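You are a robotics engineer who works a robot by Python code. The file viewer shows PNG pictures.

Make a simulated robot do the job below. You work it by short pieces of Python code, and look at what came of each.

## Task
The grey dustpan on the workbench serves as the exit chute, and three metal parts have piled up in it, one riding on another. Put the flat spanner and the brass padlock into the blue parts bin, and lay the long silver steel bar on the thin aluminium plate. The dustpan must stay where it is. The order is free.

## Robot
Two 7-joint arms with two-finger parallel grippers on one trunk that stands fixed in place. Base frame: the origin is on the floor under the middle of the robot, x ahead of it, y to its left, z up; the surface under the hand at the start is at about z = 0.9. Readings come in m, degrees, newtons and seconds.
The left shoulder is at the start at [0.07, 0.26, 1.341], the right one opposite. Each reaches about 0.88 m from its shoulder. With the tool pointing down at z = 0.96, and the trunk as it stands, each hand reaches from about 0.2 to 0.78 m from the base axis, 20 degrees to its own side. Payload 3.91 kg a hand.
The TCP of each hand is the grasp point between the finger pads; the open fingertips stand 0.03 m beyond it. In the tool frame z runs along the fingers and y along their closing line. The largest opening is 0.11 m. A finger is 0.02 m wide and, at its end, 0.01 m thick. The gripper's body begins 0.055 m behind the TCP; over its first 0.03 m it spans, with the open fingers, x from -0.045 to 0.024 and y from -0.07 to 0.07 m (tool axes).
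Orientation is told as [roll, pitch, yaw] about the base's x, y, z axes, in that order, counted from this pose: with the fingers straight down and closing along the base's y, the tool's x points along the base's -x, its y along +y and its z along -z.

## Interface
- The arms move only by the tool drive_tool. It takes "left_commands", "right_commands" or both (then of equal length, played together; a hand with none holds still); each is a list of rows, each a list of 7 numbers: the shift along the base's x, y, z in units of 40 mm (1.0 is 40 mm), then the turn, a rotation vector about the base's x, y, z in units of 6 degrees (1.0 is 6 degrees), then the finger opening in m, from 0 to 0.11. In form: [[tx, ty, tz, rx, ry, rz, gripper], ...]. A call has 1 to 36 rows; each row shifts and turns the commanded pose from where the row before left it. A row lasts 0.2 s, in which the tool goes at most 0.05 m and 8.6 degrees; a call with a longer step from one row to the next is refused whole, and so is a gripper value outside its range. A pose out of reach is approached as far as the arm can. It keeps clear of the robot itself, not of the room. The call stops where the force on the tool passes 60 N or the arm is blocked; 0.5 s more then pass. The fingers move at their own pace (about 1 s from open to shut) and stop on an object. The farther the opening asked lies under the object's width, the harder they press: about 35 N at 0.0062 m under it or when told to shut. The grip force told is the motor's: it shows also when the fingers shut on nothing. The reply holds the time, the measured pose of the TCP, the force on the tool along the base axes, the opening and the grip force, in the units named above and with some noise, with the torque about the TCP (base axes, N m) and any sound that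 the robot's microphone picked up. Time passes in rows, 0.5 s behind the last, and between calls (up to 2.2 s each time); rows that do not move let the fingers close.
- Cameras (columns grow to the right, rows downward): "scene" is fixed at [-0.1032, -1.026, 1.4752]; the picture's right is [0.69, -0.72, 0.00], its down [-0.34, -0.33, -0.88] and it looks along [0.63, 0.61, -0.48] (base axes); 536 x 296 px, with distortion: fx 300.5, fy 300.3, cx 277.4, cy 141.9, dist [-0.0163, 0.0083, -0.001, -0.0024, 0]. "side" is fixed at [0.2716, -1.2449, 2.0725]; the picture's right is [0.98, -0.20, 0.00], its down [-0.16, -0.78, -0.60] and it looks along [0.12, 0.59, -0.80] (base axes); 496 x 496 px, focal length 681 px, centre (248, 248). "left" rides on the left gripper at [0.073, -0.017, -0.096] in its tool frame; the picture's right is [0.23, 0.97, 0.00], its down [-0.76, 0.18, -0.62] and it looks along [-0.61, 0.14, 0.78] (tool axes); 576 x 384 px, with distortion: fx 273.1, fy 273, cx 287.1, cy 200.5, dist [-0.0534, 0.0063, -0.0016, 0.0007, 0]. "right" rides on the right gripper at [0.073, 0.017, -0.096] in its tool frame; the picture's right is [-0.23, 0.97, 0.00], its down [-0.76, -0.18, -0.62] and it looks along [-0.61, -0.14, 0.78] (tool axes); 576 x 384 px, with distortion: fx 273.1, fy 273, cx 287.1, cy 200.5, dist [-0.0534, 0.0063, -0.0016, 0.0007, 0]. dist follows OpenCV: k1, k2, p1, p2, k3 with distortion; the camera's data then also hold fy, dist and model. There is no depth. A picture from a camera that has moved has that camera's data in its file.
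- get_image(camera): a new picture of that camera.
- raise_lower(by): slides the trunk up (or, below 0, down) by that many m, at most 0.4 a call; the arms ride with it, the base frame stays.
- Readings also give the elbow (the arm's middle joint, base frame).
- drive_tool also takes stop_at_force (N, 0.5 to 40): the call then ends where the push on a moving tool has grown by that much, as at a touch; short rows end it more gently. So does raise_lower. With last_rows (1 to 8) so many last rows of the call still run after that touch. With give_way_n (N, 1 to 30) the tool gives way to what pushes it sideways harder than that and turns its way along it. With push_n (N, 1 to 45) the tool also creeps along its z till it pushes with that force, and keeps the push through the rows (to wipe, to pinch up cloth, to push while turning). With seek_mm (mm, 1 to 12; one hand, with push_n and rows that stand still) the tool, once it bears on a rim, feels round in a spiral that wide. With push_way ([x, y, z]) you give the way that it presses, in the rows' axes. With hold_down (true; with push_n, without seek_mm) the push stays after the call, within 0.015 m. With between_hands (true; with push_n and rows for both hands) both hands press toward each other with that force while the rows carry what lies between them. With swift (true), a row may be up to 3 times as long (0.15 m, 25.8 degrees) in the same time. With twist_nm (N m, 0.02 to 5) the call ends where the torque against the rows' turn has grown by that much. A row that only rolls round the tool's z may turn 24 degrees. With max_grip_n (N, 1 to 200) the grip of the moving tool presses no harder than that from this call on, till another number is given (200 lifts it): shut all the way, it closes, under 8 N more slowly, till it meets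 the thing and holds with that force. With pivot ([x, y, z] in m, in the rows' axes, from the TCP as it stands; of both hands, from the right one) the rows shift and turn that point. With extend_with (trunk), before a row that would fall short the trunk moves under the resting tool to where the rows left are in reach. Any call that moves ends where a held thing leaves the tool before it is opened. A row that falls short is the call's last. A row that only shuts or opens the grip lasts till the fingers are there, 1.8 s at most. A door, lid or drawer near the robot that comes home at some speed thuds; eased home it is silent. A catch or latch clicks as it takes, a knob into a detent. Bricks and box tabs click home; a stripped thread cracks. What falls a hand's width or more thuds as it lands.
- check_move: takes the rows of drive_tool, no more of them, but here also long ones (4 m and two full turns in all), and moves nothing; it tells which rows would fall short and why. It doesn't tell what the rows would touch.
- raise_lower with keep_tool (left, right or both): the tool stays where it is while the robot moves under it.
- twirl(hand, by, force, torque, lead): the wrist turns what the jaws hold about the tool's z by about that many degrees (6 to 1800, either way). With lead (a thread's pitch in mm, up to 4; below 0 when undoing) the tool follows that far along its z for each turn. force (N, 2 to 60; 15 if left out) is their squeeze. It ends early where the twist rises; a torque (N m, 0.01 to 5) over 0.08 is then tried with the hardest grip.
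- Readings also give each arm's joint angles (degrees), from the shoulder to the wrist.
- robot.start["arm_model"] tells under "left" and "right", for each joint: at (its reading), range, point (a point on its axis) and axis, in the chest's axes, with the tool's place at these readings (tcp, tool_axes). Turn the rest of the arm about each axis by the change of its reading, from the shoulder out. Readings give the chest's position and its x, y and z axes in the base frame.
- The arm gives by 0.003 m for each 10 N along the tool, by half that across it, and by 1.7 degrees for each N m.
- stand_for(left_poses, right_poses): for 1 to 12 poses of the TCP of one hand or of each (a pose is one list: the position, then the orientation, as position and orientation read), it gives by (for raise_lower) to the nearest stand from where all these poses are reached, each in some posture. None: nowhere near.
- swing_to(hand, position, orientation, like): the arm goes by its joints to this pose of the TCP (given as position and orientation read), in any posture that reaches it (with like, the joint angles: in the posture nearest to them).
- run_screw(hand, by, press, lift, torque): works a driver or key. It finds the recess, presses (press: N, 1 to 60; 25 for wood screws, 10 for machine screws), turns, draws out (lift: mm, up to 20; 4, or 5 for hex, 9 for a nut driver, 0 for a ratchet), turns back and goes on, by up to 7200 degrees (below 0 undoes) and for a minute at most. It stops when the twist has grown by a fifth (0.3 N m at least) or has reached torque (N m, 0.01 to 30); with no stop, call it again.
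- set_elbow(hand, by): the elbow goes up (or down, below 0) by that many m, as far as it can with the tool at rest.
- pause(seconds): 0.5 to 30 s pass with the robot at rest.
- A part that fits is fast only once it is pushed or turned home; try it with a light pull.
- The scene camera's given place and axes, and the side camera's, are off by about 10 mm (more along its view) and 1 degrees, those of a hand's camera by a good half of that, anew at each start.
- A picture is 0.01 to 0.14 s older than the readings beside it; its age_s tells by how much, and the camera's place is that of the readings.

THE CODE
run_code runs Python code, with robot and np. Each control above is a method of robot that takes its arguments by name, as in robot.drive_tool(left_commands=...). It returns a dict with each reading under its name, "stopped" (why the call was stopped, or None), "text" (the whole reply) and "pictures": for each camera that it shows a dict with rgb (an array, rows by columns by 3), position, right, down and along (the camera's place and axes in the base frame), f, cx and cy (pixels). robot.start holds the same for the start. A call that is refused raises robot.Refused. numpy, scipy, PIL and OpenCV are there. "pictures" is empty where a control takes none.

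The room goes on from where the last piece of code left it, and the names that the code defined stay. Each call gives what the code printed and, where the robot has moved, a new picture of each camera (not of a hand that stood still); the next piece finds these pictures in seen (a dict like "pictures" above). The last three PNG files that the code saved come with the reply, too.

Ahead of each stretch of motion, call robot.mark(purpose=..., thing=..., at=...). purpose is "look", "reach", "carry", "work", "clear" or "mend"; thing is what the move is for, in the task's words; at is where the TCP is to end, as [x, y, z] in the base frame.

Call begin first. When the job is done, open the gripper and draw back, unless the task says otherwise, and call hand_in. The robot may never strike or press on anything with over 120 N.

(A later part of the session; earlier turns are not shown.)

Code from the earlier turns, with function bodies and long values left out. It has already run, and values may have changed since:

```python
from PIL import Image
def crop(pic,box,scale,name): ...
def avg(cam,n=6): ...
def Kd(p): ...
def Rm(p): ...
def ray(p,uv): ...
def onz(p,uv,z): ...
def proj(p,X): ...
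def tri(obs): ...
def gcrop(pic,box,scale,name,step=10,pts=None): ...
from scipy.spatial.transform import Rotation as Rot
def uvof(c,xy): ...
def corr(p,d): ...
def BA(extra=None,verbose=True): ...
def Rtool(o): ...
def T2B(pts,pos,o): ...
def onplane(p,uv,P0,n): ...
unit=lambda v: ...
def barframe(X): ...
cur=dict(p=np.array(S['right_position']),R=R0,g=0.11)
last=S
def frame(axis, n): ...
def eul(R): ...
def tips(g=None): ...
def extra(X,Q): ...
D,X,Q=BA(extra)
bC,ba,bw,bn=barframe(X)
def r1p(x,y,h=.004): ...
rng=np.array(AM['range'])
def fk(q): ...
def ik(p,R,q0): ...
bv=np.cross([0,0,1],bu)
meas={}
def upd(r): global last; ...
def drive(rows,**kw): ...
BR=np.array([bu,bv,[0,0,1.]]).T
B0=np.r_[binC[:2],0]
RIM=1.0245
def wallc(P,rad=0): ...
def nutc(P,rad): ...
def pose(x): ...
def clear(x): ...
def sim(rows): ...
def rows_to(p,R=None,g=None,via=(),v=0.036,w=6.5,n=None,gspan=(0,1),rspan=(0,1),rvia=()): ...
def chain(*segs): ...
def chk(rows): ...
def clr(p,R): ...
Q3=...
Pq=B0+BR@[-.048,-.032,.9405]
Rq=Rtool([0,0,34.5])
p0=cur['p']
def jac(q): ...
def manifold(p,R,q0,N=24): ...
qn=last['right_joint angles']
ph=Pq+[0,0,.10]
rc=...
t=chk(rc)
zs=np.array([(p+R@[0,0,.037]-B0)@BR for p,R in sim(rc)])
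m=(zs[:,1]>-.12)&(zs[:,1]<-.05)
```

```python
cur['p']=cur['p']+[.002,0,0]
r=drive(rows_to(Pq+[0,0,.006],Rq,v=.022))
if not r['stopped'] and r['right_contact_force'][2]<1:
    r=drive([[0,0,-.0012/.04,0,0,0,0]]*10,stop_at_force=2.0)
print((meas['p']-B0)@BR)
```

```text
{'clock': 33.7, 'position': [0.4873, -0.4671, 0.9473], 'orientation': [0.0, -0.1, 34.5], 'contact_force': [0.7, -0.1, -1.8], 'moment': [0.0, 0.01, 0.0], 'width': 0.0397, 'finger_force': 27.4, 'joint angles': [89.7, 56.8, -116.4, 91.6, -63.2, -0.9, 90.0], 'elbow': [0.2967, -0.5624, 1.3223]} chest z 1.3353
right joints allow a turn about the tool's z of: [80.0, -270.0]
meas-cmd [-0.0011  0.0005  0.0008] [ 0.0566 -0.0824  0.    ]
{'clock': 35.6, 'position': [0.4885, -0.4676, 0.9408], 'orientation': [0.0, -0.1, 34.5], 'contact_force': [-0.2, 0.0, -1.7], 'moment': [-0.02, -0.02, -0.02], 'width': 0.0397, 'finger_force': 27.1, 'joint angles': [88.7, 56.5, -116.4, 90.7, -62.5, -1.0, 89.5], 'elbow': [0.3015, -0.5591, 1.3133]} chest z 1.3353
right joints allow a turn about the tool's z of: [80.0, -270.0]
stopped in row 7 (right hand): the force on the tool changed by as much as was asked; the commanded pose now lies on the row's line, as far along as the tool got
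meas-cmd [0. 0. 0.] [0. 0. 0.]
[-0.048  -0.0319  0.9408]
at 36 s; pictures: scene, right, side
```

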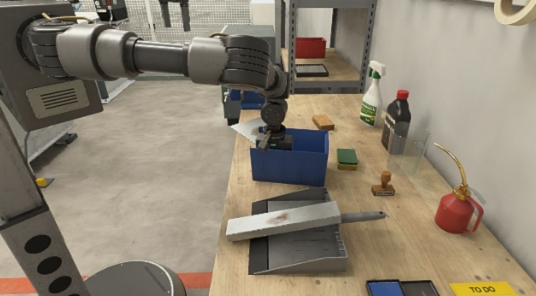

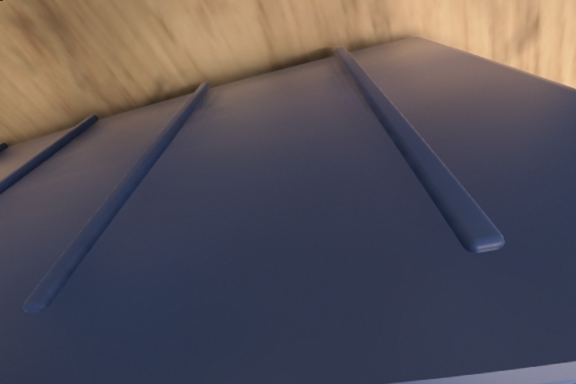

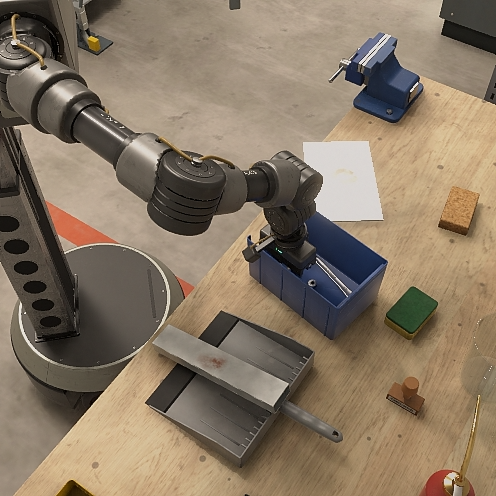

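```python
BF=np.array([ba,bw,bn]).T
for xy in [(1360,335),(1043,435),(905,479),(575,578),(1436,370),(1080,488),(937,533),(558,650)]:
    print(xy,(onplane(Q3,(xy[0]/2.5-.5,xy[1]/2.5-.5),bC-bw*.0255,bw)-bC)@BF)
for k in X:
    if k.startswith('bar'): print(k,(X[k]-bC)@BF)
pC=(X['plate1']+X['plate3'])/2; pa=unit(X['plate2']-X['plate3']); yp=np.degrees(np.arctan2(pa[1],pa[0])); print(pC,yp)
Rb=frame(-ba,bn); Pb=bC+bn*(.03-.022); print(Pb,eul(Rb))
Pt=np.r_[pC[:2],.9025+.025+.008]; Rt=Rtool([0,0,yp])
print(robot.stand_for(right_poses=[[*map(float,Pb),*map(float,eul(Rb))],[*map(float,Pt),0,0,float(yp)],[*map(float,Pt+[0,0,.1]),0,0,float(yp)],[.6,-.33,1.1,0,0,90]])['text'])
p0=cur['p'].copy(); up=p0+[0,0,.135]; preb=Pb+bn*.07
r1_,r2_,r3_=chain(((up,None,.052),dict(v=.034,gspan=(0,.01))),((preb,Rb,.08),dict(via=[up+[-.02,-.02,.045],preb+bn*.09],gspan=(.1,.7),rspan=(0.03,.97),w=8)),((Pb,),dict(n=3)))
print(len(r1_),len(r2_),chk(r1_+r2_+r3_))
q=last['right_joint angles']
for p,R in sim(r1_+r2_+r3_): q=ik(p,R,q); print((p+R@[0,0,.03]-B0)@BR,q.round(0))
qb=q
print('plate'); manifold(Pt,Rt,ik(Pt,Rt,last['right_joint angles']),16)
print('mid'); pm=np.array([.6,-.33,1.1]); manifold(pm,Rt,ik(pm,Rt,last['right_joint angles']),16)
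```

```text
(1360, 335) [-0.1344 -0.0255 -0.0249]
(1043, 435) [-0.031  -0.0255 -0.0239]
(905, 479) [ 0.0112 -0.0255 -0.0231]
(575, 578) [ 0.1091 -0.0255 -0.0234]
(1436, 370) [-0.1341 -0.0255 -0.0011]
(1080, 488) [-0.0269 -0.0255  0.0008]
(937, 533) [ 0.0125 -0.0255  0.0011]
(558, 650) [ 0.1141 -0.0255  0.0019]
barHF [ 0.1392  0.0261 -0.0001]
barHN [ 0.1397 -0.0261  0.0001]
barLF [-0.1395  0.0255  0.0002]
barLN [-0.1394 -0.0255 -0.0002]
[ 0.6784 -0.213   0.9024] 80.80308309715734
[ 0.3174 -0.6536  0.9606] [  0.      10.9089 135.2996]
by: -0.1
6 19 right hand would fall short: row 17, 18, 19, 20 (row 17: joint 3, 5 at its end (1 is at the shoulder); short by 0.015 m and 5.0 degrees; another posture of the arm reaches the last pose; with extend_with the robot looks for a place from which the rows are in reach)
[-0.048  -0.0319  0.9204] [  90.   57. -116.   91.  -64.   -1.   90.]
[-0.048  -0.0319  0.9494] [  93.   58. -115.   94.  -67.    0.   91.]
[-0.048  -0.0319  0.9783] [  97.   59. -115.   96.  -71.    2.   92.]
[-0.048  -0.0319  1.0072] [ 101.   59. -114.   97.  -75.    4.   93.]
[-0.048  -0.0319  1.0362] [ 104.   60. -113.   98.  -78.    6.   93.]
[-0.048  -0.0319  1.0458] [ 105.   60. -113.   98.  -80.    6.   93.]
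[-0.0477 -0.0331  1.0476] [ 106.   60. -113.   99.  -80.    6.   93.]
[-0.0471 -0.0375  1.0523] [ 106.   61. -113.   99.  -80.    7.   93.]
[-0.0458 -0.0467  1.0582] [ 108.   62. -113.  100.  -82.    7.   89.]
[-0.044  -0.0608  1.0642] [ 109.   63. -113.  101.  -83.    7.   82.]
[-0.0416 -0.0799  1.0692] [ 111.   65. -114.  103.  -85.    7.   74.]
[-0.0388 -0.1005  1.0724] [ 112.   68. -115.  104.  -87.    6.   66.]
[-0.0359 -0.1211  1.0741] [ 114.   71. -115.  106.  -88.    5.   57.]
[-0.0329 -0.1417  1.0744] [ 115.   73. -116.  107.  -90.    4.   49.]
[-0.0297 -0.1622  1.0734] [ 117.   77. -116.  109.  -91.    2.   40.]
[-0.0263 -0.1825  1.0711] [ 118.   80. -116.  110.  -92.   -0.   31.]
[-0.0228 -0.2024  1.0675] [ 118.   83. -116.  111.  -93.   -2.   21.]
[-0.019  -0.2217  1.0621] [ 119.   87. -116.  112.  -94.   -5.   11.]
[-0.0151 -0.2402  1.0547] [ 119.   91. -116.  112.  -94.   -7.    0.]
[-0.0108 -0.2571  1.0445] [ 119.   94. -116.  112.  -92.  -10.  -11.]
[-0.0065 -0.2703  1.0314] [ 119.   97. -116.  111.  -90.  -12.  -22.]
[-0.003  -0.2771  1.0186] [ 118.   99. -117.  110.  -87.  -13.  -30.]
[-0.0006 -0.2793  1.0084] [ 118.  100. -119.  110.  -84.  -14.  -36.]
[ 0.0006 -0.2798  1.002 ] [ 117.  100. -120.  109.  -82.  -14.  -37.]
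[ 0.0011 -0.2797  0.9999] [ 117.  100. -120.  109.  -82.  -14.  -37.]
[ 0.0048 -0.279   0.9803] [ 116.   99. -124.  107.  -76.  -15.  -38.]
[ 0.0103 -0.278   0.9508] [ 114.   97. -130.  104.  -68.  -15.  -40.]
[ 0.0141 -0.2772  0.9312] [ 112.   95. -134.  102.  -62.  -15.  -41.]
plate
[  94.   -8. -194.   51.   19.   41.  119.] [ 0.45 -0.22  1.33] 
[  94.   -6. -186.   52.    9.   42.  111.] [ 0.45 -0.22  1.33] 
[  95.   -4. -178.   52.   -2.   42.  102.] [ 0.45 -0.23  1.33] 
[  94.   -2. -170.   52.  -13.   42.   93.] [ 0.45 -0.24  1.33] 
[  93.   -0. -162.   50.  -23.   41.   85.] [ 0.45 -0.25  1.33] 
[  91.    1. -155.   47.  -34.   39.   76.] [ 0.45 -0.25  1.32] 
[  89.    2. -147.   44.  -43.   37.   67.] [ 0.45 -0.26  1.31] ok
[  87.    2. -139.   39.  -52.   34.   59.] [ 0.45 -0.26  1.29] ok
[  82.    0. -125.   24.  -66.   27.   41.] [ 0.44 -0.24  1.26] ok
[  79.   -4. -126.   13.  -69.   30.   35.] [ 0.44 -0.21  1.25] ok
[  77.   -7. -134.    6.  -68.   40.   35.] [ 0.43 -0.19  1.23] ok
[  75.   -9. -144.   -0.  -66.   49.   37.] [ 0.42 -0.18  1.21] 
[  72.  -11. -155.   -5.  -63.   59.   41.] [ 0.41 -0.18  1.19] 
[  68.  -11. -164.  -11.  -59.   68.   46.] [ 0.4  -0.18  1.17] 
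[  65.  -11. -172.  -16.  -53.   75.   54.] [ 0.39 -0.19  1.15] 
[  62.   -9. -178.  -21.  -45.   81.   62.] [ 0.38 -0.2   1.13] 
mid
[ 124.    3. -190.   89.    8.   35.   96.] [ 0.4  -0.29  1.52] 
[ 125.    8. -182.   89.   -3.   35.   90.] [ 0.4  -0.31  1.52] 
[ 124.   12. -174.   89.  -15.   35.   84.] [ 0.39 -0.34  1.52] 
[ 123.   17. -165.   88.  -26.   34.   78.] [ 0.39 -0.36  1.51] 
[ 121.   21. -156.   87.  -37.   32.   73.] [ 0.39 -0.38  1.5 ] 
[ 118.   25. -147.   85.  -48.   29.   68.] [ 0.39 -0.4   1.48] ok
[ 115.   28. -137.   83.  -58.   25.   63.] [ 0.39 -0.42  1.46] ok
[ 111.   31. -127.   81.  -67.   21.   58.] [ 0.39 -0.43  1.44] ok
[ 101.   34. -105.   77.  -83.   11.   51.] [ 0.4  -0.45  1.39] ok
[ 95.  35. -94.  74. -90.   5.  49.] [ 0.4  -0.45  1.36] 
[ 90.  34. -83.  72. -97.  -2.  47.] [ 0.4  -0.45  1.34] 
[  85.   33.  -72.   69. -104.   -9.   46.] [ 0.4  -0.44  1.32] 
[  81.   31.  -60.   66. -110.  -17.   45.] [ 0.41 -0.43  1.3 ] 
[  77.   29.  -50.   63. -116.  -25.   45.] [ 0.41 -0.42  1.28] 
[  75.   26.  -39.   59. -123.  -33.   47.] [ 0.41 -0.41  1.27] 
[  73.   22.  -30.   55. -130.  -42.   49.] [ 0.42 -0.39  1.26]
at 36 s; pictures: scene, side
```

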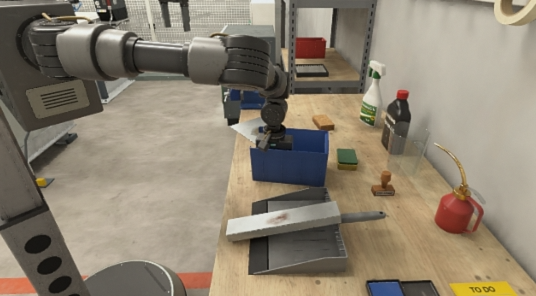

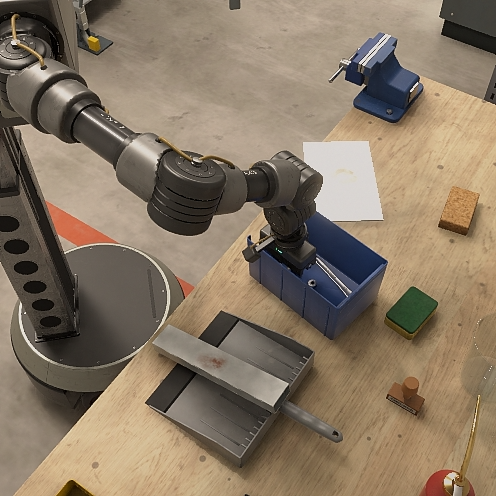

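```python
def merge(rows,k):
    out=[]
    for i in range(0,len(rows),k):
        c=rows[i:i+k]; R=Rot.identity()
        for w in c: R=Rot.from_rotvec(np.radians(np.array(w[3:6])*6))*R
        out.append([*map(float,np.sum([w[:3] for w in c],0)),*map(float,np.degrees(R.as_rotvec())/6),c[-1][6]])
    return out
def leanR(yaw,lean,az): # fingers lean toward azimuth az
    ax=np.array([np.sin(np.radians(az)),-np.cos(np.radians(az)),0])
    return Rot.from_rotvec(ax*np.radians(lean)).as_matrix()@Rtool([0,0,yaw])
print(leanR(0,20,0)[:,2])
barpts=np.array([[x,y,.033] for x in np.linspace(-.14,.14,15) for y in(-.025,0,.025)])
def barclr(p,R):
    q=(p+barpts@R.T-B0)@BR
    d=np.maximum(np.c_[abs(q[:,0])-.118,abs(q[:,1])-.076,q[:,2]-RIM],0); return np.linalg.norm(d,axis=1).min()
hovp=Pt+[0,0,.115]
for lean in (15,25,35):
    r1_,r2_,r3_,r4_=chain(((up,None,.052),dict(v=.034,gspan=(0,.01))),((preb,Rb,.08),dict(via=[up+[-.02,-.02,.035],preb+bn*.06],gspan=(.1,.7),rspan=(0.0,1),w=8.4,rvia=[eul(leanR(85,lean,-50))])),((Pb,),dict(n=3)),
      ((hovp,Rt,0),dict(via=[Pb+[0,0,.10],Pb+[.06,.07,.17],hovp+[-.08,-.12,.09],hovp+[0,0,.05]],rspan=(.15,.9),v=.025)))
    print(lean,len(r1_),len(r2_),chk(r1_+r2_+r3_))
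    pre_=merge(r1_,6)+merge(r2_,3)+merge(r3_,3)
    print(len(pre_),chk(pre_+merge(r4_,2)))
print(np.array([(p+R@[0,0,.03]-B0)@BR for p,R in sim(r1_+r2_)]))
for p,R in sim(r1_+r2_+r3_+r4_)[-len(r4_):]: print(p,eul(R),barclr(p,R).round(3))
```

```text
[ 0.342   0.     -0.9397]
15 6 17 right hand would fall short: row 17, 18, 19, 20 (row 17: joint 3, 5 at its end (1 is at the shoulder); short by 0.023 m and 8.0 degrees; another posture of the arm reaches the last pose; with extend_with the robot looks for a place from which the rows are in reach)
8 right hand would fall short: row 5, 6, 7 (row 5: joint 3, 5 at its end (1 is at the shoulder); short by 0.041 m and 14.0 degrees; another posture of the arm reaches the last pose; with extend_with the robot looks for a place from which the rows are in reach)
25 6 19 right hand would fall short: row 18, 19, 20, 21 (row 18: joint 3, 5 at its end (1 is at the shoulder); short by 0.021 m and 7.0 degrees; another posture of the arm reaches the last pose; with extend_with the robot looks for a place from which the rows are in reach)
9 right hand would fall short: row 5, 6, 7, 8 (row 5: joint 3, 5 at its end (1 is at the shoulder); short by 0.018 m and 6.0 degrees; another posture of the arm reaches the last pose; with extend_with the robot looks for a place from which the rows are in reach)
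35 6 21 right hand would fall short: row 19, 20, 21, 22, 23 (row 19: joint 3, 5 at its end (1 is at the shoulder); short by 0.019 m and 6.0 degrees; another posture of the arm reaches the last pose; with extend_with the robot looks for a place from which the rows are in reach)
9 right hand would fall short: row 6, 7, 8 (row 6: joint 3, 5 at its end (1 is at the shoulder); short by 0.052 m and 19.0 degrees; another posture of the arm reaches the last pose; with extend_with the robot looks for a place from which the rows are in reach)
[[-0.048  -0.0319  0.9204]
 [-0.048  -0.0319  0.9494]
 [-0.048  -0.0319  0.9783]
 [-0.048  -0.0319  1.0072]
 [-0.048  -0.0319  1.0362]
 [-0.048  -0.0319  1.0458]
 [-0.0476 -0.0331  1.0471]
 [-0.0464 -0.0374  1.0502]
 [-0.0445 -0.0454  1.0541]
 [-0.0417 -0.0572  1.0577]
 [-0.0381 -0.0725  1.0607]
 [-0.0341 -0.0901  1.0626]
 [-0.0302 -0.1074  1.0634]
 [-0.0266 -0.1244  1.0633]
 [-0.0232 -0.1412  1.0625]
 [-0.0201 -0.1577  1.0609]
 [-0.0173 -0.1741  1.0585]
 [-0.0147 -0.1904  1.0553]
 [-0.0123 -0.2067  1.0513]
 [-0.0101 -0.2229  1.0462]
 [-0.0078 -0.239   1.0399]
 [-0.0055 -0.2546  1.0319]
 [-0.0033 -0.2669  1.023 ]
 [-0.0014 -0.2749  1.0141]
 [-0.     -0.2786  1.0065]
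 [ 0.0008 -0.2796  1.0016]
 [ 0.0011 -0.2797  0.9999]]
[ 0.3174 -0.6536  0.962 ] [  0.      10.9089 135.2996] 0.153
[ 0.3174 -0.6535  0.966 ] [  0.      10.9089 135.2996] 0.153
[ 0.3177 -0.6532  0.9728] [  0.      10.9089 135.2996] 0.153
[ 0.3186 -0.6522  0.9822] [  0.      10.9089 135.2996] 0.151
[ 0.3206 -0.6499  0.994 ] [  0.      10.9089 135.2996] 0.148
[ 0.3243 -0.6456  1.0077] [  0.      10.9089 135.2996] 0.143
[ 0.3304 -0.6385  1.0226] [  0.      10.9089 135.2996] 0.133
[ 0.3394 -0.6281  1.0375] [  0.      10.9089 135.2996] 0.12
[ 0.3512 -0.6144  1.0517] [  0.      10.6665 134.0886] 0.107
[ 0.3649 -0.5985  1.064 ] [  0.      10.1278 131.3974] 0.096
[ 0.3793 -0.5817  1.0742] [  0.       9.5891 128.7062] 0.085
[ 0.3942 -0.5643  1.0826] [  0.       9.0504 126.015 ] 0.067
[ 0.4094 -0.5466  1.0895] [  0.       8.5117 123.3238] 0.043
[ 0.4247 -0.5285  1.0953] [  0.       7.9729 120.6326] 0.028
[ 0.4401 -0.5103  1.1001] [  0.       7.4342 117.9415] 0.033
[ 0.4557 -0.4919  1.104 ] [  0.       6.8955 115.2503] 0.037
[ 0.4712 -0.4734  1.1072] [  0.       6.3568 112.5591] 0.041
[ 0.4868 -0.4548  1.1096] [  0.       5.8181 109.8679] 0.045
[ 0.5023 -0.4361  1.1114] [  0.       5.2794 107.1767] 0.049
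[ 0.5178 -0.4174  1.1125] [  0.       4.7407 104.4855] 0.05
[ 0.5333 -0.3986  1.113 ] [  0.       4.202  101.7943] 0.053
[ 0.5488 -0.3797  1.1129] [ 0.      3.6632 99.1032] 0.054
[ 0.5641 -0.3609  1.1122] [ 0.      3.1245 96.412 ] 0.054
[ 0.5794 -0.3419  1.1107] [ 0.      2.5858 93.7208] 0.054
[ 0.5946 -0.323   1.1085] [ 0.      2.0471 91.0296] 0.054
[ 0.6096 -0.3041  1.1055] [ 0.      1.5084 88.3384] 0.051
[ 0.6244 -0.2852  1.1014] [ 0.      0.9697 85.6472] 0.046
[ 0.6382 -0.2674  1.0963] [ 0.      0.4609 83.1055] 0.044
[ 0.65   -0.2519  1.0905] [ 0.      0.012  80.8629] 0.046
[ 0.6598 -0.2389  1.084 ] [ 0.     -0.     80.8031] 0.055
[ 0.6676 -0.2283  1.077 ] [ 0.     -0.     80.8031] 0.063
[ 0.6732 -0.2206  1.0695] [ 0.     -0.     80.8031] 0.07
[ 0.6766 -0.2157  1.0621] [ 0.     -0.     80.8031] 0.075
[ 0.6781 -0.2136  1.0559] [ 0.     -0.     80.8031] 0.077
[ 0.6784 -0.2131  1.0519] [ 0.     -0.     80.8031] 0.078
[ 0.6784 -0.213   1.0505] [ 0.     -0.     80.8031] 0.078
at 36 s; pictures: scene, side
```

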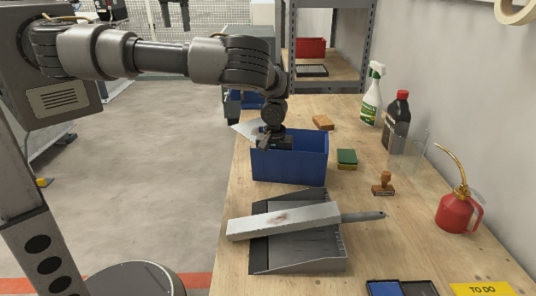

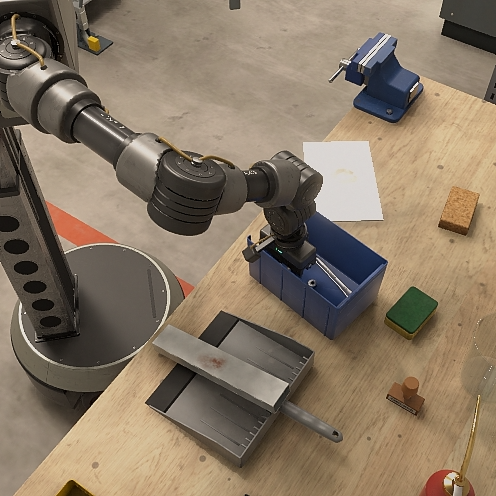

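```python
print(last['trunk travel left (down, up)'])
robot.mark(purpose='clear',thing='brass padlock',at=list(map(float,cur['p']+[0,0,.09])))
r=drive([[0,0,0,0,0,0,.053]])
r=robot.raise_lower(by=0.09); upd(r); cur['p']=cur['p']+[0,0,.09]; print(meas['p']-cur['p'])
p0=cur['p'].copy()
hovp=Pt+[0,0,.175]
r2_,r3_,r4_=chain(((preb,Rb,.08),dict(via=[p0+[0,0,.07],p0+[0,0,.12],preb+bn*.07+[.06,.06,0],preb+bn*.06],gspan=(.3,.8),rspan=(0.12,1),w=8.4)),((Pb,),dict(n=3)),
      ((hovp,Rt,0),dict(via=[Pb+[0,0,.11],Pb+[.04,.05,.18],hovp+[-.1,-.13,.02]],rspan=(.12,.9),v=.025)))
print(len(r2_),chk(r2_+r3_))
print(np.array([(p+R@[0,0,.03]-B0)@BR for p,R in sim(r2_)]))
pre_=merge(r2_,2)+merge(r3_,3)
print(len(pre_),len(r4_),chk(pre_+merge(r4_,2)))
```

```text
[-0.845, 0.095]
{'clock': 36.2, 'position': [0.4868, -0.4665, 0.9396], 'orientation': [0.0, -0.1, 34.5], 'contact_force': [0.3, -0.1, 0.2], 'mean force': [-0.02, 0.12, -0.52], 'moment': [-0.03, -0.02, 0.01], 'width': 0.0534, 'finger_force': 0.1, 'joint angles': [88.7, 56.5, -116.4, 90.8, -62.4, -1.1, 89.6], 'elbow': [0.3015, -0.5591, 1.3133]} chest z 1.3353
right joints allow a turn about the tool's z of: [80.0, -270.0]
meas-cmd [-0.0017  0.0011 -0.0012] [0. 0. 0.]
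{'clock': 38.0, 'position': [0.4885, -0.4678, 1.029], 'orientation': [0.1, 0.0, 34.5], 'contact_force': [0.5, -0.4, 0.5], 'moment': [0.01, -0.02, -0.01], 'width': 0.0534, 'finger_force': 0.0, 'joint angles': [88.7, 56.4, -116.5, 90.7, -62.4, -1.0, 89.5], 'elbow': [0.3046, -0.5602, 1.4066]} chest z 1.4256
[ 0.     -0.0002 -0.0018]
19 every row is in reach
[[-0.048  -0.0319  1.0033]
 [-0.048  -0.0319  1.0109]
 [-0.0479 -0.0323  1.0234]
 [-0.0477 -0.0348  1.0408]
 [-0.0467 -0.0449  1.061 ]
 [-0.0445 -0.0647  1.0745]
 [-0.0417 -0.0881  1.0798]
 [-0.0385 -0.1121  1.0807]
 [-0.0351 -0.136   1.079 ]
 [-0.0314 -0.1595  1.0754]
 [-0.0275 -0.1826  1.0705]
 [-0.0233 -0.2051  1.0642]
 [-0.0188 -0.227   1.0565]
 [-0.0139 -0.2478  1.0466]
 [-0.0086 -0.2655  1.0342]
 [-0.0042 -0.2757  1.0211]
 [-0.0011 -0.2794  1.0097]
 [ 0.0005 -0.2798  1.0024]
 [ 0.0011 -0.2797  0.9999]]
11 35 every row is in reach
at 38 s; pictures: scene, right, left, side
```

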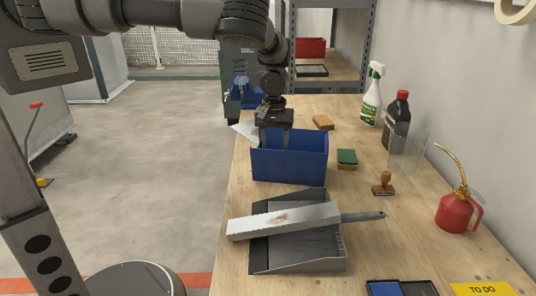

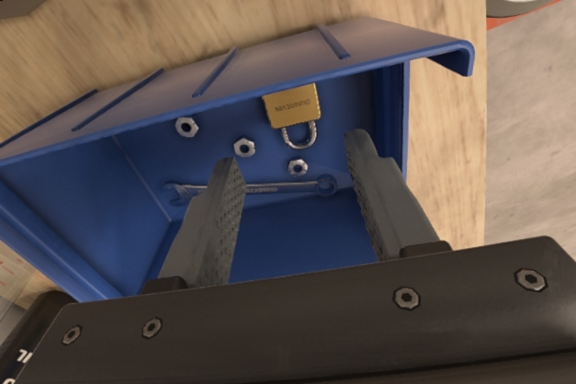

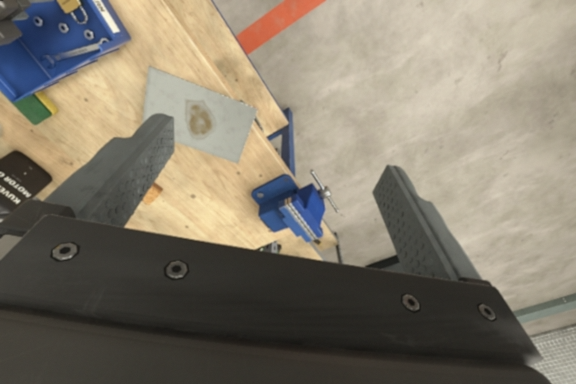

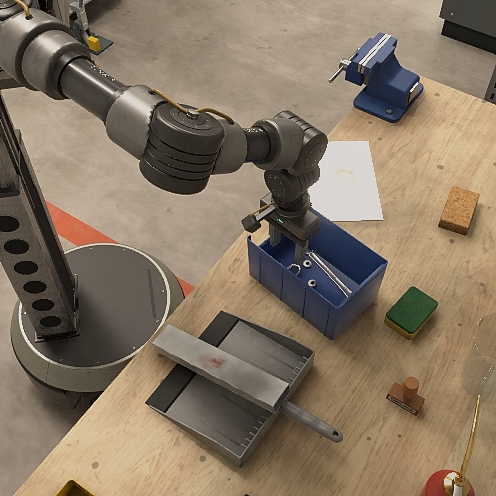

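```python
robot.mark(purpose='reach',thing='long silver steel bar',at=list(map(float,Pb)))
r=drive(r2_)
B5=avg('right',4); Q5=corr(B5,D['right'])
edge=[bC+ba*s+bw*w for s in np.linspace(-.14,.14,9) for w in(-.025,.025)]
gcrop(B5,(0,0,576,384),2.5,'a.png',20,pts=proj(Q5,edge+[X[k] for k in X if k.startswith(('pan','knot'))]))
```

```text
{'clock': 42.2, 'position': [0.3088, -0.6431, 1.0292], 'orientation': [0.3, 11.1, 135.0], 'contact_force': [1.1, -0.3, 0.3], 'moment': [0.02, -0.04, 0.01], 'width': 0.0806, 'finger_force': 0.1, 'joint angles': [96.1, 93.9, -125.8, 103.5, -54.3, -15.8, -38.4], 'elbow': [0.0723, -0.6403, 1.4047]} chest z 1.4244
right joints allow a turn about the tool's z of: [210.0, -130.0]
meas-cmd [ 0.0009  0.0012 -0.0002] [-0.3435  0.0722 -0.3569]
at 42 s; pictures: scene, right, side, a.png
```

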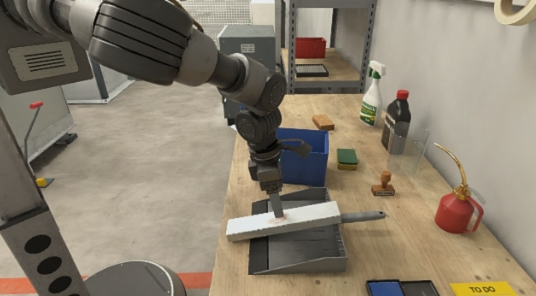

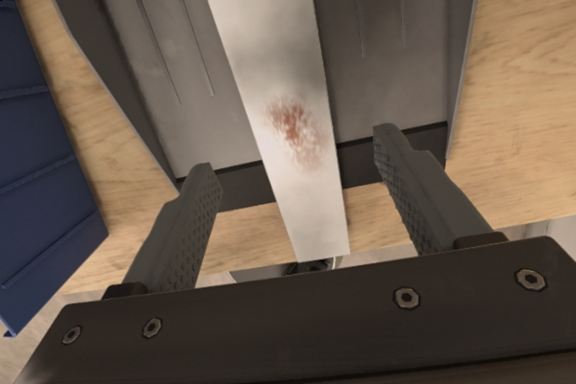

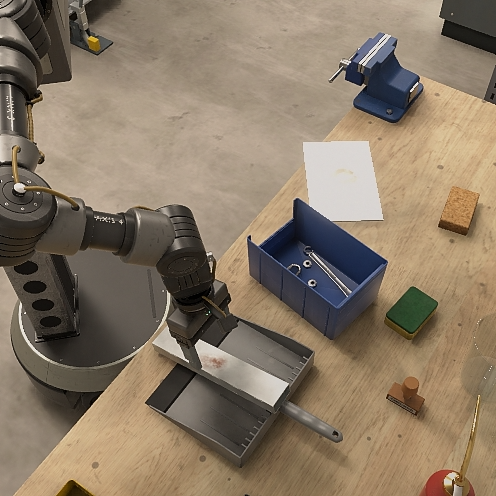

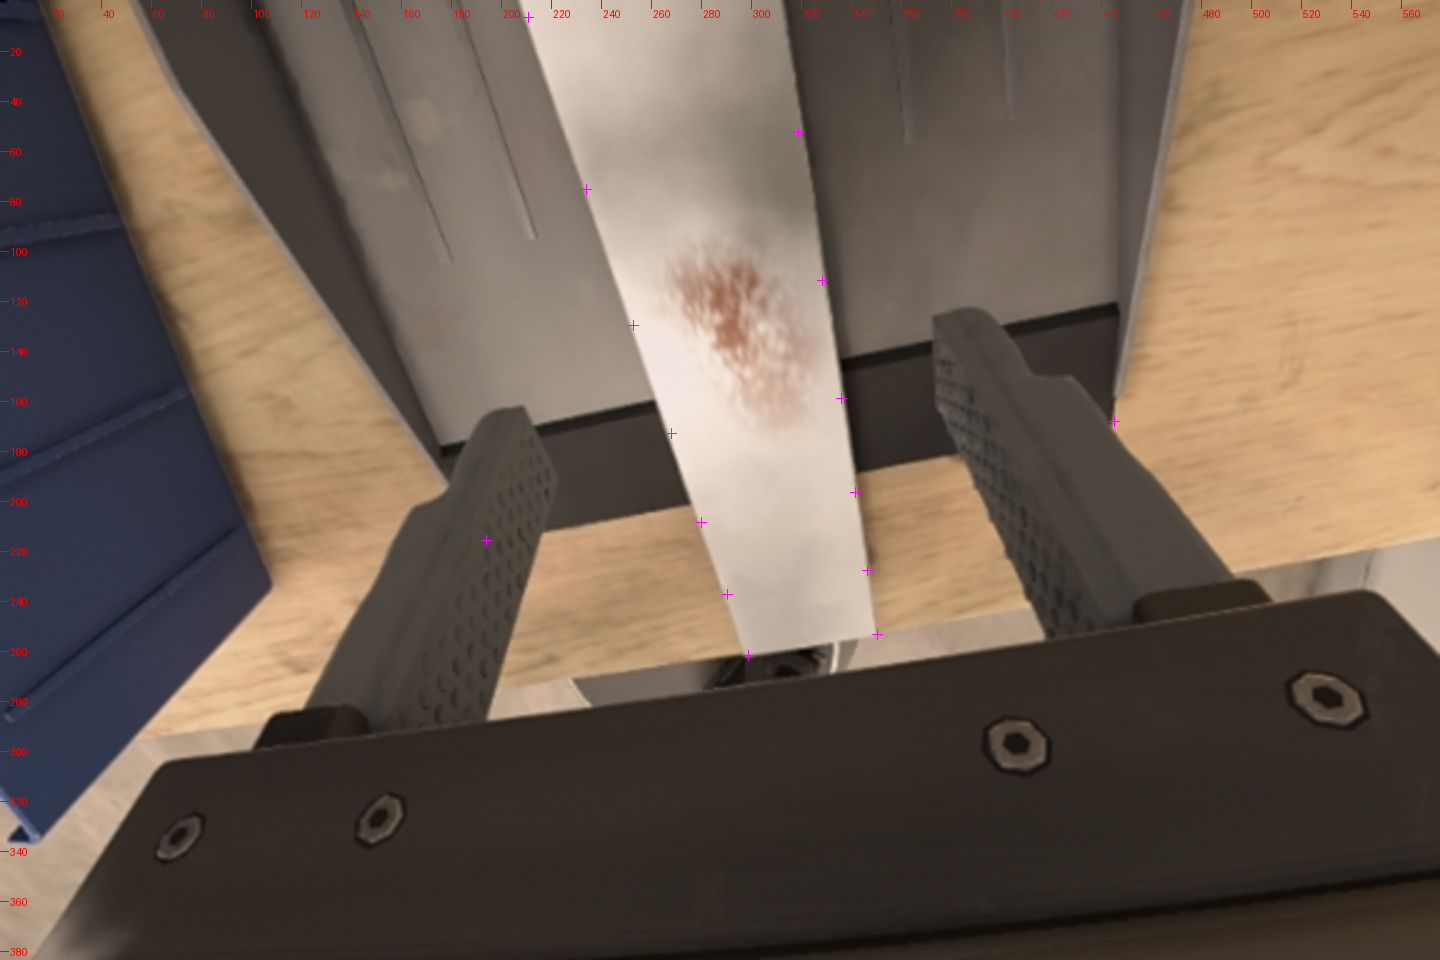

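```python
Pb=bC+bn*.007
cur['R']=meas['R'].copy()
r=drive(rows_to(Pb-bw*.0005,Rb,.07,v=.02))
print((meas['p']-bC)@BF)
if not r['stopped'] and abs((meas['p']-bC)@bw)<.003:
    r=drive([[0,0,0,0,0,0,0.0]]*2,max_grip_n=200); print((meas['p']-bC)@BF)
```

```text
{'clock': 43.7, 'position': [0.3174, -0.655, 0.9595], 'orientation': [0.0, 10.7, 135.6], 'contact_force': [0.0, 0.3, -0.9], 'moment': [-0.01, -0.03, -0.02], 'width': 0.0704, 'finger_force': 0.1, 'joint angles': [79.0, 84.9, -126.3, 93.2, -36.1, -11.7, -39.3], 'elbow': [0.1229, -0.6354, 1.3958]} chest z 1.4245
right joints allow a turn about the tool's z of: [210.0, -130.0]
meas-cmd [ 0.0003 -0.0009 -0.0001] [0.1466 0.1489 0.3004]
[ 0.0008 -0.0009  0.0067]
{'clock': 44.9, 'position': [0.3178, -0.6545, 0.9605], 'orientation': [0.0, 10.7, 135.6], 'contact_force': [-1.2, 1.8, -0.4], 'mean force': [-0.13, 0.86, 0.15], 'moment': [-0.02, 0.01, -0.02], 'width': 0.052, 'finger_force': 35.3, 'joint angles': [79.0, 84.8, -126.2, 93.2, -36.1, -11.7, -39.2], 'elbow': [0.1258, -0.6357, 1.3962]} chest z 1.4245
right joints allow a turn about the tool's z of: [210.0, -130.0]
meas-cmd [ 0.0007 -0.0004  0.0009] [0.1466 0.1489 0.3004]
[ 0.0009 -0.0003  0.0077]
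at 45 s; pictures: scene, right, side
```

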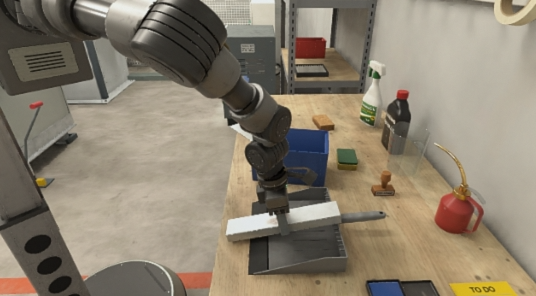

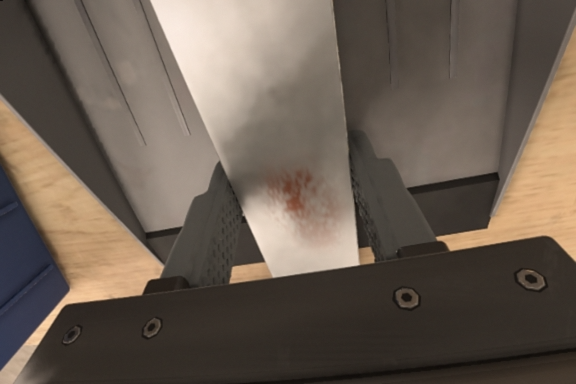

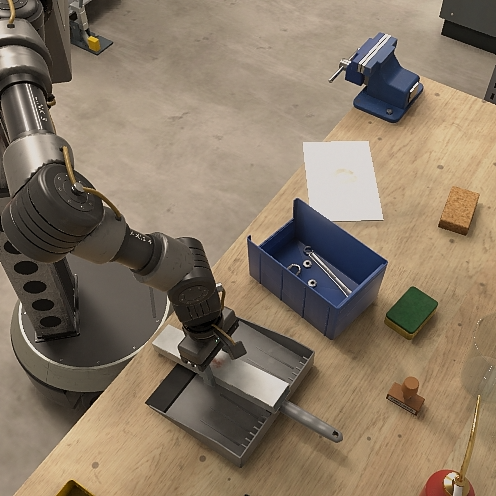

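```python
G0=avg('right',3)
robot.mark(purpose='carry',thing='long silver steel bar',at=list(map(float,Pt)))
r=drive(rows_to(cur['p']+[0,0,.03],v=.007)+[[0,0,0,0,0,0,0]]*2)
G1=avg('right',3)
Image.fromarray(np.hstack([G0['rgb'][:300,130:450],G1['rgb'][:300,130:450]])).resize((1600,750),Image.BICUBIC).save('a.png')
gcrop(avg('scene',4),(210,170,395,285),6,'b.png',pts=proj(Q['scene'],[X[k] for k in X if k.startswith(('pan','hole'))]+[X[k]+meas['p']-Pb for k in X if k.startswith('bar')]))
```

```text
{'clock': 46.6, 'position': [0.3182, -0.6541, 0.9876], 'orientation': [-0.1, 10.6, 135.6], 'contact_force': [-0.2, -0.3, -6.8], 'mean force': [0.16, -0.5, -6.09], 'moment': [-0.01, -0.01, -0.02], 'width': 0.0517, 'finger_force': 35.3, 'joint angles': [82.6, 88.5, -122.4, 96.8, -43.5, -12.8, -40.0], 'elbow': [0.1034, -0.6381, 1.405]} chest z 1.4232
right joints allow a turn about the tool's z of: [210.0, -130.0]
meas-cmd [ 0.0011  0.     -0.002 ] [0.2867 0.1512 0.319 ]
at 47 s; pictures: scene, right, side, a.png, b.png
```

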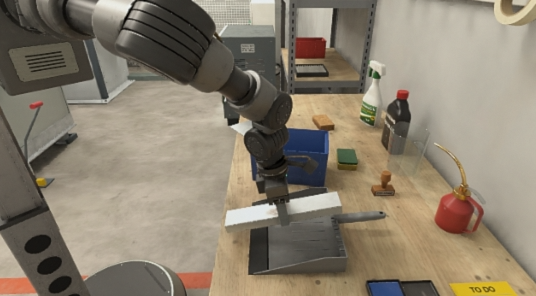

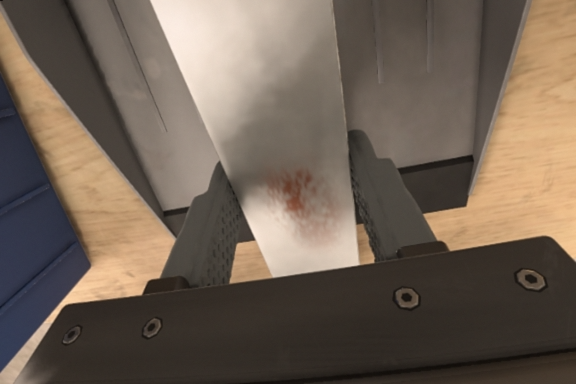

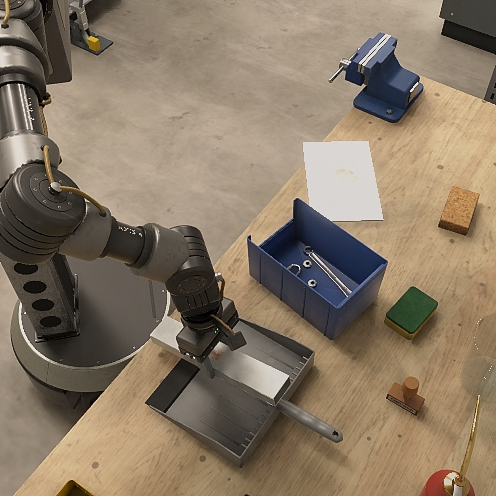

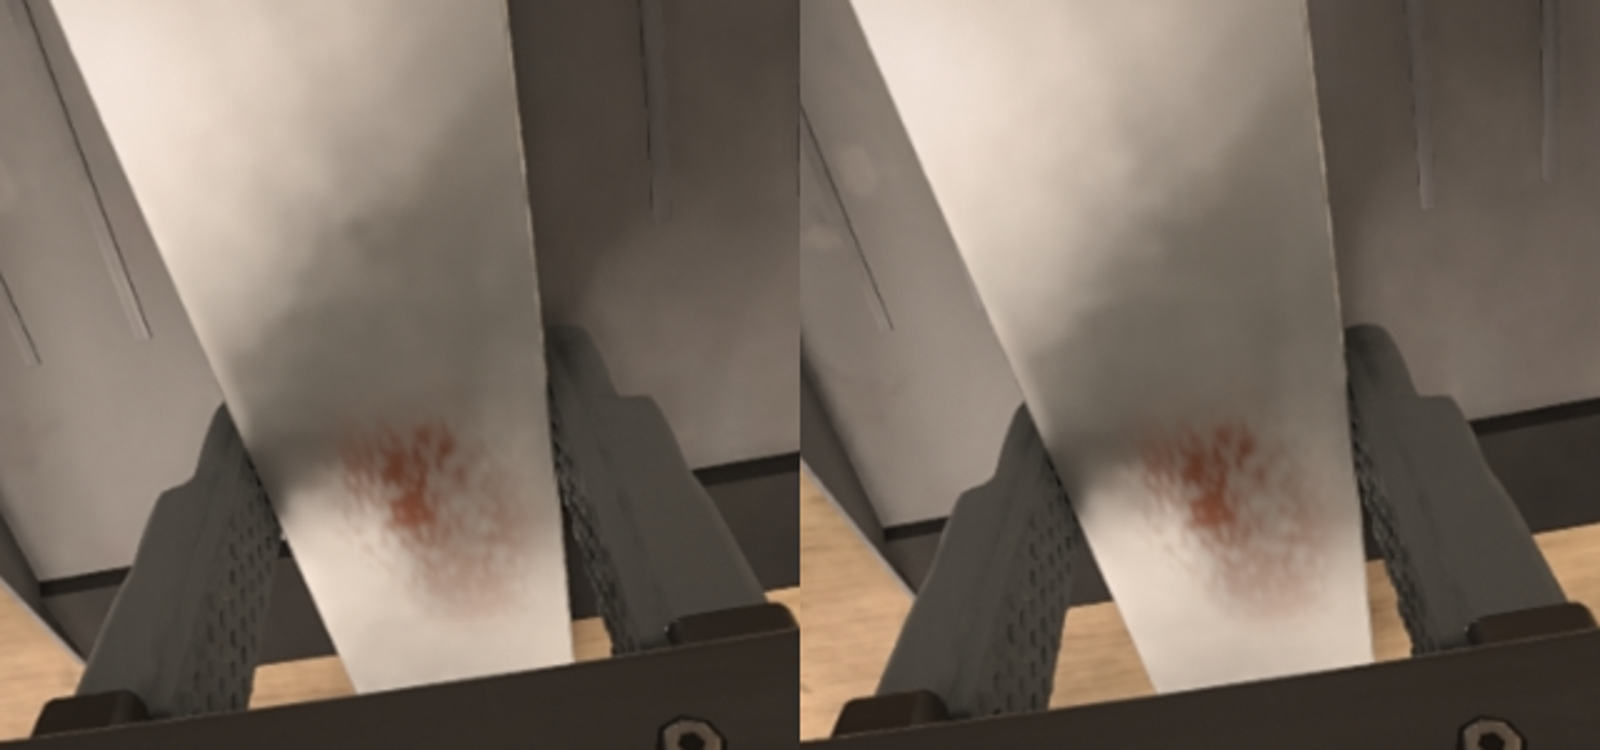

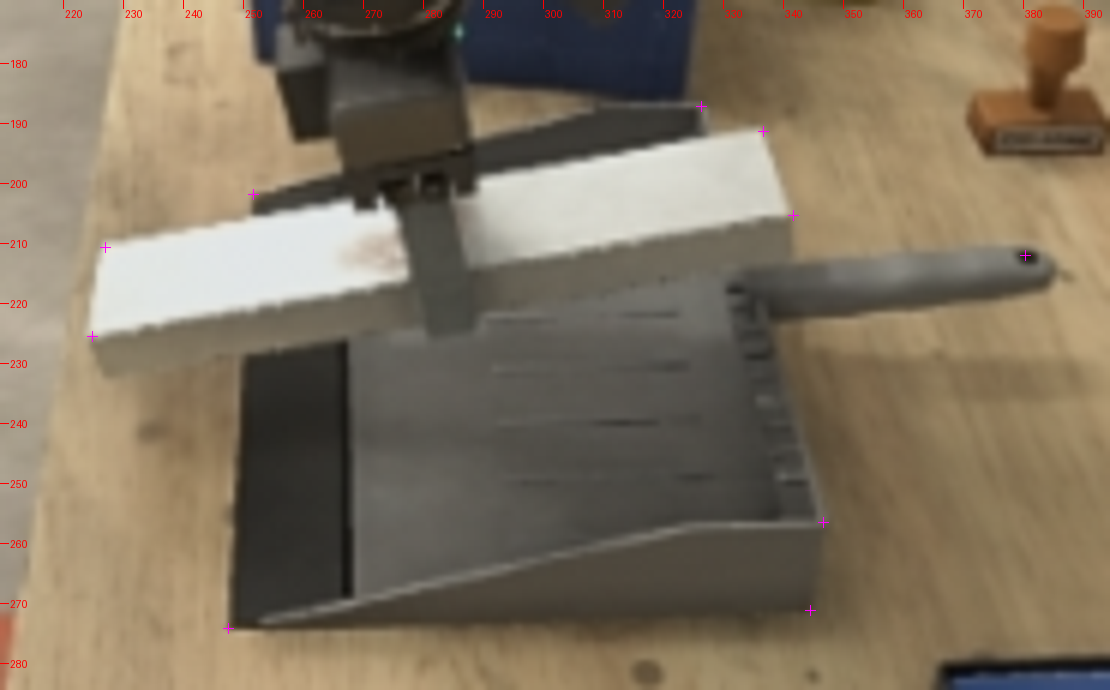

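```python
cur['R']=meas['R'].copy(); p0=cur['p'].copy()
hovp=Pt+[0,0,.175]
r4_=rows_to(hovp,Rt,0,via=[p0+[0,0,.09],p0+[.04,.05,.165],hovp+[-.1,-.13,.02]],rspan=(.08,.9),v=.032)
t=chk(r4_); c=min(barclr(p,R) for p,R in sim(r4_)); print(len(r4_),t,c)
if t.startswith('every') and c>.03:
    r=drive(r4_)
    B6=avg('right',4); Q6=corr(B6,D['right'])
    p4=X['plate1']+X['plate3']-X['plate2']
    gcrop(B6,(0,0,576,384),2.5,'a.png',20,pts=proj(Q6,[p4]+[X[k] for k in X if k.startswith(('plate','knot3'))]))
    print(robot.stand_for(right_poses=[[*map(float,Pt),0,0,float(yp)]])['text'])
```

```text
27 every row is in reach 0.050973472338845784
{'clock': 53.2, 'position': [0.6772, -0.2131, 1.1103], 'orientation': [-0.1, 0.2, 80.8], 'contact_force': [-0.5, -1.1, -6.2], 'moment': [-0.03, 0.03, -0.01], 'width': 0.0517, 'finger_force': 34.6, 'joint angles': [93.3, 7.0, -120.9, 43.0, -70.6, 23.9, 48.6], 'elbow': [0.4515, -0.2814, 1.4305]} chest z 1.4236
right joints allow a turn about the tool's z of: [140.0, -240.0]
meas-cmd [-0.0012 -0.0001 -0.0002] [-0.2134 -0.0667 -0.0029]
by: -0.3
at 53 s; pictures: scene, right, side, a.png
```

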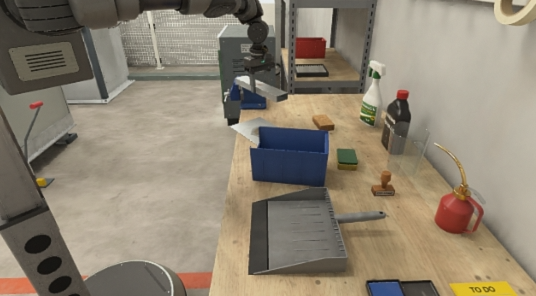

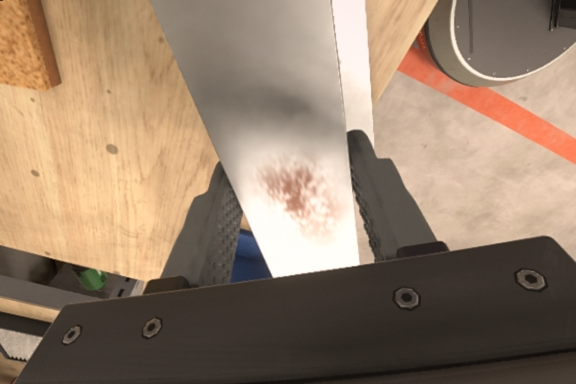

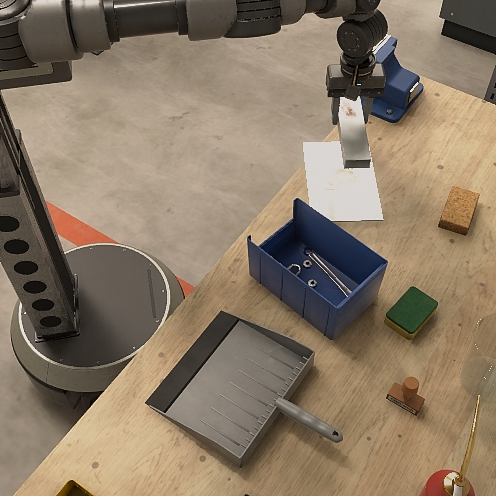

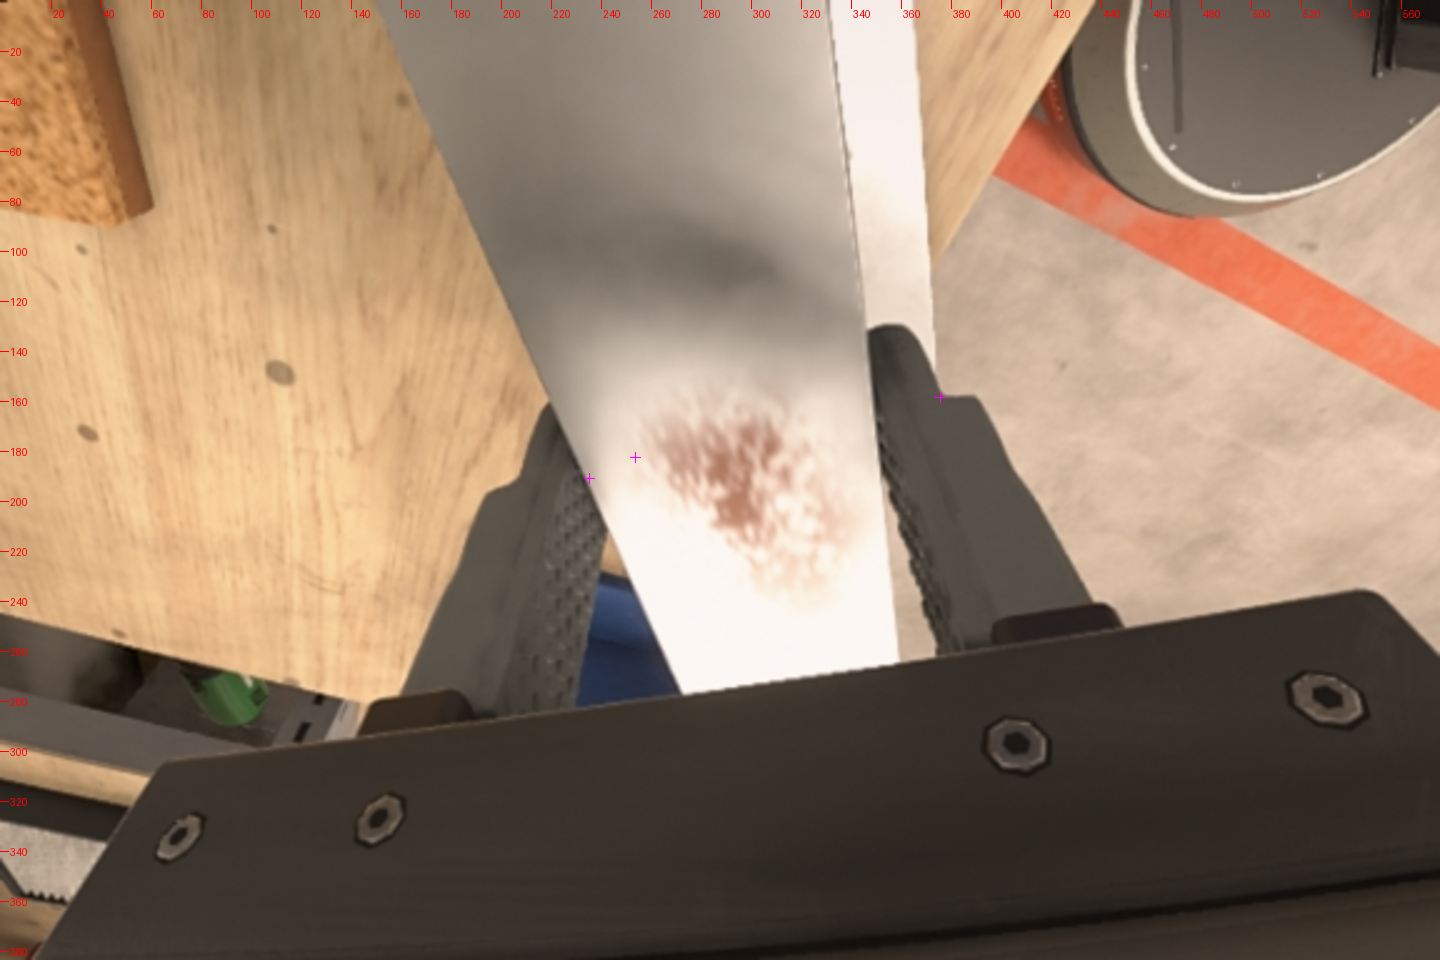

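```python
r=robot.raise_lower(by=-0.165); upd(r); cur['p']=cur['p']+[0,0,-.165]
print(meas['p']-cur['p'])
if not r['stopped'] and r['right_contact_force'][2]<-4:
    r=drive([[0,0,-.0015/.04,0,0,0,0]]*12,stop_at_force=5.0)
pts=meas['p']+np.array([[x,y,z] for x in(-.14,.14) for y in(-.026,.026) for z in(.0075,.033)])@meas['R'].T
gcrop(avg('side',4),(280,100,410,240),7,'a.png',pts=proj(Q['side'],pts))
Lp=avg('left',3); gcrop(Lp,(0,0,320,260),4,'b.png',20)
```

```text
{'clock': 55.8, 'position': [0.6773, -0.213, 0.9462], 'orientation': [-0.1, 0.2, 80.8], 'contact_force': [-0.1, 0.1, -5.8], 'moment': [-0.01, 0.0, 0.02], 'width': 0.0517, 'finger_force': 34.7, 'joint angles': [93.4, 7.0, -121.3, 43.4, -70.3, 24.1, 48.9], 'elbow': [0.4494, -0.2786, 1.2667]} chest z 1.2593
[-0.0011  0.      0.0007]
{'clock': 58.2, 'position': [0.6772, -0.2135, 0.9357], 'orientation': [-0.2, -0.1, 80.9], 'contact_force': [-0.2, -0.5, -3.7], 'moment': [0.15, -0.09, -0.02], 'width': 0.0517, 'finger_force': 34.7, 'joint angles': [92.2, 6.8, -121.4, 42.3, -69.3, 24.0, 48.6], 'elbow': [0.4479, -0.2766, 1.2588]} chest z 1.2592
right joints allow a turn about the tool's z of: [150.0, -240.0]
stopped in row 9 (right hand): the force on the tool changed by as much as was asked; the commanded pose now lies on the row's line, as far along as the tool got
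meas-cmd [0. 0. 0.] [0. 0. 0.]
at 58 s; pictures: scene, right, left, side, a.png, b.png
```

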